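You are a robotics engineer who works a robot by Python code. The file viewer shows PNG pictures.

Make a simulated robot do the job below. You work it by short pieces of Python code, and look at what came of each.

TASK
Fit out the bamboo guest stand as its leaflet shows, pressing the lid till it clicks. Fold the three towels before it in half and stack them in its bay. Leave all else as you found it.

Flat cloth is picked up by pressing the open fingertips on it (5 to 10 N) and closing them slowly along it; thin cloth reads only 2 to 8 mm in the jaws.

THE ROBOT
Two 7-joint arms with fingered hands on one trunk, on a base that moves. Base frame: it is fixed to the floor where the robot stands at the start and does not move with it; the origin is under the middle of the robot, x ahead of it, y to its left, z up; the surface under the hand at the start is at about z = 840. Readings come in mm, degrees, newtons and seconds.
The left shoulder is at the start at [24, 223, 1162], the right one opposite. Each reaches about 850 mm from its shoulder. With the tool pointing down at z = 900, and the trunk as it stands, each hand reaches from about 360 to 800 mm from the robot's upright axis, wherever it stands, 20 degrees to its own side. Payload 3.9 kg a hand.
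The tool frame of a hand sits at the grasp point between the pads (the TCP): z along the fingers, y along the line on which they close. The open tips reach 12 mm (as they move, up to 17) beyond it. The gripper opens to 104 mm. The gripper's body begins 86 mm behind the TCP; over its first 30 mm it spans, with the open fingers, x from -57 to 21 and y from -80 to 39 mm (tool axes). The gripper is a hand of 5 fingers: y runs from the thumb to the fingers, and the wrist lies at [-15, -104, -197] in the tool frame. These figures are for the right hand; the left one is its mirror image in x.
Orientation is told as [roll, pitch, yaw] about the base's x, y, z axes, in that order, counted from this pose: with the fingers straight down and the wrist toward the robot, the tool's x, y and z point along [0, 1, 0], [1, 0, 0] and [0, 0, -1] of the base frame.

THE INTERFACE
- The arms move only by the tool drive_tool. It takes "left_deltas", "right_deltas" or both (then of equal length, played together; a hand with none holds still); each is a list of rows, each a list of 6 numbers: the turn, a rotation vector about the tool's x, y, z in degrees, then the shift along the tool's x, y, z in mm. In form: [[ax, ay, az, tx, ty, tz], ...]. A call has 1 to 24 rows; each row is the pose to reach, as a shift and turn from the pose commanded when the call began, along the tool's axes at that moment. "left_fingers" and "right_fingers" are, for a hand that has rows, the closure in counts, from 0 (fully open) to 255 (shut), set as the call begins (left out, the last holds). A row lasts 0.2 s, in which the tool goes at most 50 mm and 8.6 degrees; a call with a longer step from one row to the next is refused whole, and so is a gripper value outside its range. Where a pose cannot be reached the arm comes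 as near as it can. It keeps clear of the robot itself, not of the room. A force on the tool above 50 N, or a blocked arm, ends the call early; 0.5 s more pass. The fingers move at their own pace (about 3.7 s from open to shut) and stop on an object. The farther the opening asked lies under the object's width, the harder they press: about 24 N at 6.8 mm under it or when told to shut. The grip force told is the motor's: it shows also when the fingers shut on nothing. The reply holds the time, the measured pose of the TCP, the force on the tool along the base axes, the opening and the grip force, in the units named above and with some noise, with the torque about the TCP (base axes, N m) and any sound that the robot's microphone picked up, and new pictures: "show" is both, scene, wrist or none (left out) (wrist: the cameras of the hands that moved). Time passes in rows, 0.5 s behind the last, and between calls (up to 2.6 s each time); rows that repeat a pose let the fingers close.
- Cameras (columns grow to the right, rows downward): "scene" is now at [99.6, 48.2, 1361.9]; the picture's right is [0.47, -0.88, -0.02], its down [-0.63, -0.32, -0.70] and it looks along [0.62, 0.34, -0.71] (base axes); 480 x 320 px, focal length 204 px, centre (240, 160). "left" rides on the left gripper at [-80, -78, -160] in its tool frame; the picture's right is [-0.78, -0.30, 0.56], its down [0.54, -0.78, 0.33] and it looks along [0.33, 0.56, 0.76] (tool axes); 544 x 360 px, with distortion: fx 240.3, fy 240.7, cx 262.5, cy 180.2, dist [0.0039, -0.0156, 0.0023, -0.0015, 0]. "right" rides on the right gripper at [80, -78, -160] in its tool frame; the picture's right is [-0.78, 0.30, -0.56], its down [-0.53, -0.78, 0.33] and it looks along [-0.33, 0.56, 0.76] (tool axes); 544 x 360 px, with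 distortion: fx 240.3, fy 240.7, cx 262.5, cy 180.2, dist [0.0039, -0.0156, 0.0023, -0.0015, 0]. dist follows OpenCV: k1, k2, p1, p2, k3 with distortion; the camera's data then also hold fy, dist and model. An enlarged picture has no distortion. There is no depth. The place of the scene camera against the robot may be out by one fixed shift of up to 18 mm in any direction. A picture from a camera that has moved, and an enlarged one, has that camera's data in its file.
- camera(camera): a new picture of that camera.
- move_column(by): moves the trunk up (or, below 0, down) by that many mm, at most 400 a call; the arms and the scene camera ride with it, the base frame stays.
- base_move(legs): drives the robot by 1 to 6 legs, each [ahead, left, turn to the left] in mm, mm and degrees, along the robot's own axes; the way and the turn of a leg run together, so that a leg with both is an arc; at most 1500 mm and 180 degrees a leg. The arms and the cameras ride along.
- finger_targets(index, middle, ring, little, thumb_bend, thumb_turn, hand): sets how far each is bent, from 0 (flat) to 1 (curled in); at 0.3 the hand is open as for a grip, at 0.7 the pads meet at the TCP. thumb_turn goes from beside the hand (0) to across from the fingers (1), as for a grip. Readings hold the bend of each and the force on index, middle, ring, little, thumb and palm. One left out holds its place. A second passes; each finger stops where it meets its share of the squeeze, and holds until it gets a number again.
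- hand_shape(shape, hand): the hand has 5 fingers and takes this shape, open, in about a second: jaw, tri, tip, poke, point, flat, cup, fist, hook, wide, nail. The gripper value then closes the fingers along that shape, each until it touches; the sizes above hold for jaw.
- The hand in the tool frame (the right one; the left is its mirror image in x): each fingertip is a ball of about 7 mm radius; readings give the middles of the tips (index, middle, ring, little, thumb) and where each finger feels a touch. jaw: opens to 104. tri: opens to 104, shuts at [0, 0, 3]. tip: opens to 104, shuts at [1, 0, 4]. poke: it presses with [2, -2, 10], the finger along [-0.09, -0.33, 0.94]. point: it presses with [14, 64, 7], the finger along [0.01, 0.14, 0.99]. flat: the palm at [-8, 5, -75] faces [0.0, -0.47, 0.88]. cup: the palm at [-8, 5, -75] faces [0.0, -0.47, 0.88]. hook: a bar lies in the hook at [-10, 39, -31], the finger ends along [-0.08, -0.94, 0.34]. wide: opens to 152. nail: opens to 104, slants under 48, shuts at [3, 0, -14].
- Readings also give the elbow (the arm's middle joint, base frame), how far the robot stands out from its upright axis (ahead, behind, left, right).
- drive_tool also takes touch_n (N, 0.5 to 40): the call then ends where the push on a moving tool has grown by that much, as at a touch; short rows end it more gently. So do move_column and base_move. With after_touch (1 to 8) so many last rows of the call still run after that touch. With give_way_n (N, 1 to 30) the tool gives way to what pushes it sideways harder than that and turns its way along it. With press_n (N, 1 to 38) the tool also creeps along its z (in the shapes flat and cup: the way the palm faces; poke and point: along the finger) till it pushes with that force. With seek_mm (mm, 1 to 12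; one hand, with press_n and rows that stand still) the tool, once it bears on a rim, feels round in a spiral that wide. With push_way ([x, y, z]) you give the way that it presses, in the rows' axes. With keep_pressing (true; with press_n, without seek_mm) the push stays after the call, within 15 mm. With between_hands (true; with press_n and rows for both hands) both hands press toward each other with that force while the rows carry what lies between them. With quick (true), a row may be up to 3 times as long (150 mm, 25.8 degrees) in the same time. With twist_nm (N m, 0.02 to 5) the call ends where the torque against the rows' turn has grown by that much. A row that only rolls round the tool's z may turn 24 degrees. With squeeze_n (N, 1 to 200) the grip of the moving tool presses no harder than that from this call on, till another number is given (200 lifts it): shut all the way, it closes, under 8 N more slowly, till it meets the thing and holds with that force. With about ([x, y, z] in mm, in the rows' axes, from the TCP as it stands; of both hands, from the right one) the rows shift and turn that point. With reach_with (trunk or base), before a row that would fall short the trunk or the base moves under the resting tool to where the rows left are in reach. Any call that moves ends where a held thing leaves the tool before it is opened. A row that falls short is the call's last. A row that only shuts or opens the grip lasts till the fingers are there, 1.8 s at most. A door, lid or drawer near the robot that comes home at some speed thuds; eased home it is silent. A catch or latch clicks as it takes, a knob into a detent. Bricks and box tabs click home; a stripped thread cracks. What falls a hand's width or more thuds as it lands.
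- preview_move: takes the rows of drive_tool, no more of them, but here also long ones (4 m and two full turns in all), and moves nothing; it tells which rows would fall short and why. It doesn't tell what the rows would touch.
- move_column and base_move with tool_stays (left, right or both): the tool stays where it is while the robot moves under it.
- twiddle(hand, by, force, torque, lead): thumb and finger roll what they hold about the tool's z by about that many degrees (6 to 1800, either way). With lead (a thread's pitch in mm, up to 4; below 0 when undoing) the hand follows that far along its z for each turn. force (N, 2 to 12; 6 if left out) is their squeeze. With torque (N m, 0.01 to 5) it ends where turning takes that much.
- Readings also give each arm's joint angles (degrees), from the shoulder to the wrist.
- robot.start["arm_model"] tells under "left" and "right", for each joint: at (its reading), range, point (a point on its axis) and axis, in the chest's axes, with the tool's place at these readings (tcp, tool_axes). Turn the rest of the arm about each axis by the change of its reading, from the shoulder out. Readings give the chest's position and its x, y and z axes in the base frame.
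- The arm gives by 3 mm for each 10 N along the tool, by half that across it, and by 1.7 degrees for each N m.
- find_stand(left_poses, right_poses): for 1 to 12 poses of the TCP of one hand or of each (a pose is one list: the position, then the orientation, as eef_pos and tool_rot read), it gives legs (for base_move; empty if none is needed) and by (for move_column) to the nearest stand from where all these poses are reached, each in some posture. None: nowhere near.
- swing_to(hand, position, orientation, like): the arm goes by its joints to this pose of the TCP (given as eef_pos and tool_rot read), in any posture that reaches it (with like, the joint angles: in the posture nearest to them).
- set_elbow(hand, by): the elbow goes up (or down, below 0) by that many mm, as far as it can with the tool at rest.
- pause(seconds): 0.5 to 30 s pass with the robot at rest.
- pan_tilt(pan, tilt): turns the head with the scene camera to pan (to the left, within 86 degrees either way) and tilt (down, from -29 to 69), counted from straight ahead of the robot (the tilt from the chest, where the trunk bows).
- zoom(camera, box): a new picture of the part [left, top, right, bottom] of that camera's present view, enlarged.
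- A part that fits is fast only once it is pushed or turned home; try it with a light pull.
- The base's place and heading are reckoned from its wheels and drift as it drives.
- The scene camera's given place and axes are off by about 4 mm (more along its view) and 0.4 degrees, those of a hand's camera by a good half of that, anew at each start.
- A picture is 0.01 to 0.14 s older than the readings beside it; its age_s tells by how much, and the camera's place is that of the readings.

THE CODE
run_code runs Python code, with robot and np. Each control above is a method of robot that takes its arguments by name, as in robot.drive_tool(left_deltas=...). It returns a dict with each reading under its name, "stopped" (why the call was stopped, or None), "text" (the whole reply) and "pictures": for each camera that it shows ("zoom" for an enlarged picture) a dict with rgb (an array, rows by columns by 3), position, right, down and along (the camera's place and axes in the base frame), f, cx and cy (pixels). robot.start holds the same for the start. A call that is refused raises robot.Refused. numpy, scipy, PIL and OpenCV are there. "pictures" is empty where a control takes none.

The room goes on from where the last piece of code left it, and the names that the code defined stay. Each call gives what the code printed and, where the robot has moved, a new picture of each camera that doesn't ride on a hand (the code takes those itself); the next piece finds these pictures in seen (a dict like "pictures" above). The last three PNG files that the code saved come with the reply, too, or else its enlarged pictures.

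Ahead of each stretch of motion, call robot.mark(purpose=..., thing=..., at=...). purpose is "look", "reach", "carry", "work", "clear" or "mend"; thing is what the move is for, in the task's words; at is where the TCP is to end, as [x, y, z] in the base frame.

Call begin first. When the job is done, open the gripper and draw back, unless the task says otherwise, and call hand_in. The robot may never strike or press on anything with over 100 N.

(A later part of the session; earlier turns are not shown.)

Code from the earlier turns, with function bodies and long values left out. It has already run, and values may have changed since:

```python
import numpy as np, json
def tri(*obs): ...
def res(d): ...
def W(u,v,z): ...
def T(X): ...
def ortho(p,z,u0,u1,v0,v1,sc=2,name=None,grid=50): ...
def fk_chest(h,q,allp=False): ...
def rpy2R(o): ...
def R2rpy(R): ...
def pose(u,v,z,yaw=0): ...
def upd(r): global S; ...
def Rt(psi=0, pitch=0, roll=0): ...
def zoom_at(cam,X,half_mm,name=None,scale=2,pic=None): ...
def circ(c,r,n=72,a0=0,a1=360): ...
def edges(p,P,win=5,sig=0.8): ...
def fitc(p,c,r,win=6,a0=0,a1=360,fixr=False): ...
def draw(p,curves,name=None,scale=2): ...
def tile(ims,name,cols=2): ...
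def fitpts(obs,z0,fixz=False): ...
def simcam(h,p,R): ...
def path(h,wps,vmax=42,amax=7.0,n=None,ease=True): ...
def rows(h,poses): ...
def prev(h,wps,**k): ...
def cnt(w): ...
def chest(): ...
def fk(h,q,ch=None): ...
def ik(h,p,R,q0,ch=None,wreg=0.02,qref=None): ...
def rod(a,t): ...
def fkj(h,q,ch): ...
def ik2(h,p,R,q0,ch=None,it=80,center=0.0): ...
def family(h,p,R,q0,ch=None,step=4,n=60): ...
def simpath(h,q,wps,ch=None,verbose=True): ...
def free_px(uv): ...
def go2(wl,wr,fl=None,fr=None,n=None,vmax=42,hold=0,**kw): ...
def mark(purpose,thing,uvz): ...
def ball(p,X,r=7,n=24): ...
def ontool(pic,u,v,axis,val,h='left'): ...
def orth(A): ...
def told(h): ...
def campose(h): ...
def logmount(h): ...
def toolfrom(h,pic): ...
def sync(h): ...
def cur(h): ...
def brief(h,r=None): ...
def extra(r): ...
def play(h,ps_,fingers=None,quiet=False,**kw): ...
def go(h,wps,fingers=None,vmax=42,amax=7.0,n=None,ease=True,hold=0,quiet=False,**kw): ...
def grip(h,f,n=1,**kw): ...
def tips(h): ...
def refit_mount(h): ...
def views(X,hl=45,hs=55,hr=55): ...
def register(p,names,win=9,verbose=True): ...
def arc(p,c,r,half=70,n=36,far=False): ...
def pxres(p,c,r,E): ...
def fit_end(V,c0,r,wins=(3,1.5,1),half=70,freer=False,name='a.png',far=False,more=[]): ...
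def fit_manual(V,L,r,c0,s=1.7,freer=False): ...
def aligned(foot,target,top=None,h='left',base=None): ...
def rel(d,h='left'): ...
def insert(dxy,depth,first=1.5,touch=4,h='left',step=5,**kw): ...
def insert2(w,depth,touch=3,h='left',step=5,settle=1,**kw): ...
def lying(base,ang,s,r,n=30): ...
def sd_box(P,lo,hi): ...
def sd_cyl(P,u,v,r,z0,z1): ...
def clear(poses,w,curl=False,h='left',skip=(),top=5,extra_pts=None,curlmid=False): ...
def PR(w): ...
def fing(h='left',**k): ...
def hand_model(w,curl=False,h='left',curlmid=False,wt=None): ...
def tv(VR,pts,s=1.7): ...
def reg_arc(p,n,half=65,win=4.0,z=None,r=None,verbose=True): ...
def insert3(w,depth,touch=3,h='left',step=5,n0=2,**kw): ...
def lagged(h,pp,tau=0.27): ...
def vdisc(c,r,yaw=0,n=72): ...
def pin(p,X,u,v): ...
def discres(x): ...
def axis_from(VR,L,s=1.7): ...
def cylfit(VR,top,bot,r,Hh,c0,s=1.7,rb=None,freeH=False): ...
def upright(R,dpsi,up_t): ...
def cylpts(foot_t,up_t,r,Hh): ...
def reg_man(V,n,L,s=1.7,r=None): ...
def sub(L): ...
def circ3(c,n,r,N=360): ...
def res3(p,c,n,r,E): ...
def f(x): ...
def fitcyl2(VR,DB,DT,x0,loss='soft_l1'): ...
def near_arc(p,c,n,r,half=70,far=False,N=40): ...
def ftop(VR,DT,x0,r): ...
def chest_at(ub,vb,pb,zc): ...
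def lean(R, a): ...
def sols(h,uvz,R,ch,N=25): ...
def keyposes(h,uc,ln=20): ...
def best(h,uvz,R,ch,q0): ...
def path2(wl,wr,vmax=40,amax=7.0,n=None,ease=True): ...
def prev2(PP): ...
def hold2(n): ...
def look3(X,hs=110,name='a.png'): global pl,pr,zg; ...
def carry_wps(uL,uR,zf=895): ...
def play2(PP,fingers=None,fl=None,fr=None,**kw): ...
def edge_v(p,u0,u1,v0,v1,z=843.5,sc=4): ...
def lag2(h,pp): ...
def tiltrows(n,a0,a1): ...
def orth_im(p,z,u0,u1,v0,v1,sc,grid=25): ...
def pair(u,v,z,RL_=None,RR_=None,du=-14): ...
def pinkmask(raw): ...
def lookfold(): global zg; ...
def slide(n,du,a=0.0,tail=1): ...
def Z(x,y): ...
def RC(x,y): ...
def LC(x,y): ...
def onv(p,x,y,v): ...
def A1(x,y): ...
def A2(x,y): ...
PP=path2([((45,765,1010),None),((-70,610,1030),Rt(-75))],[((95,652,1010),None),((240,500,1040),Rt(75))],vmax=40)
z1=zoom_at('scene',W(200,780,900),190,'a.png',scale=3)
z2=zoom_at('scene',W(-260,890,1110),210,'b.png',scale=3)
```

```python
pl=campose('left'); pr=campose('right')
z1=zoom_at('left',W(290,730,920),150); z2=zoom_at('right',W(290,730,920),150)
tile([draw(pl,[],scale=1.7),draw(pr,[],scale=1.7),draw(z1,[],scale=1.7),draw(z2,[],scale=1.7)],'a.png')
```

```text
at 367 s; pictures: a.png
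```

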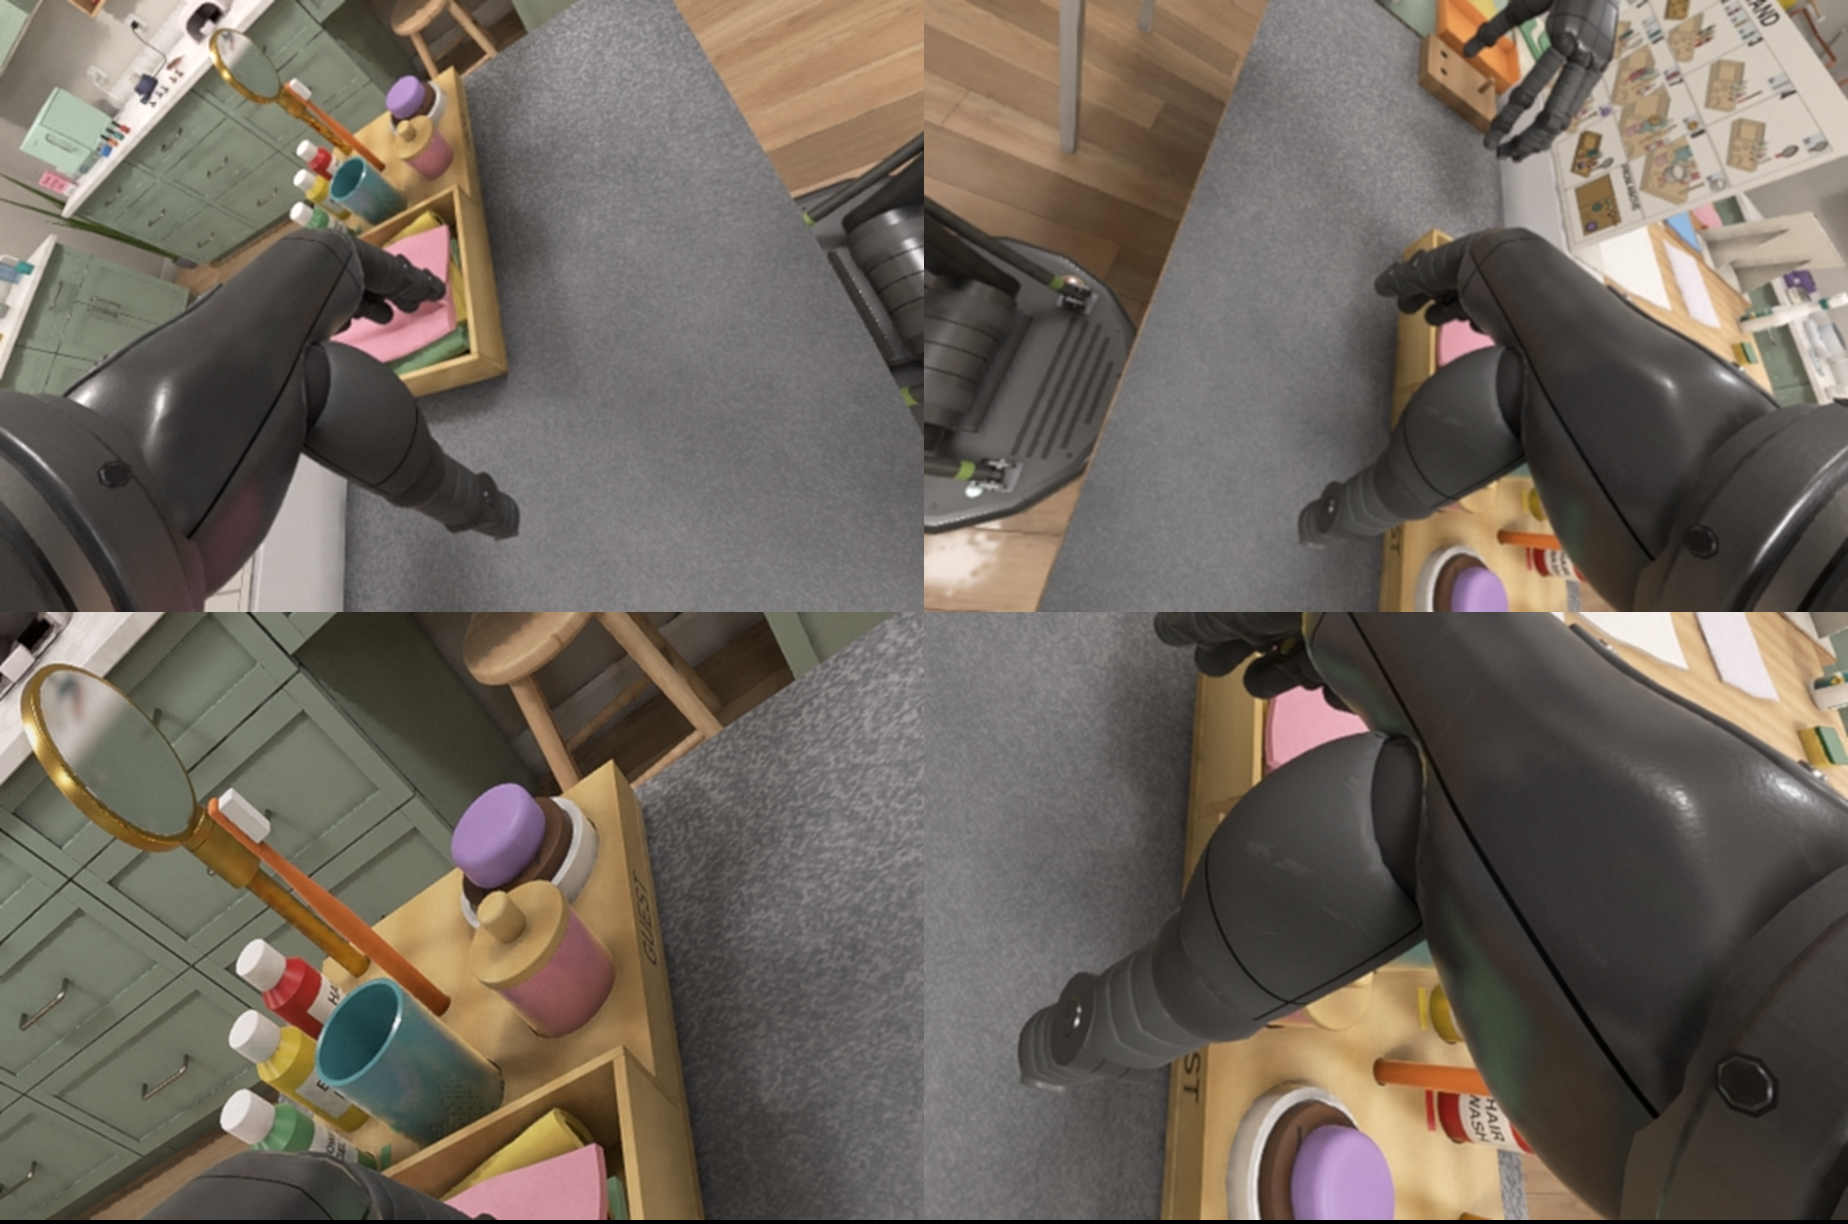

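Request:
hand_in()

```text
Handed in.
```

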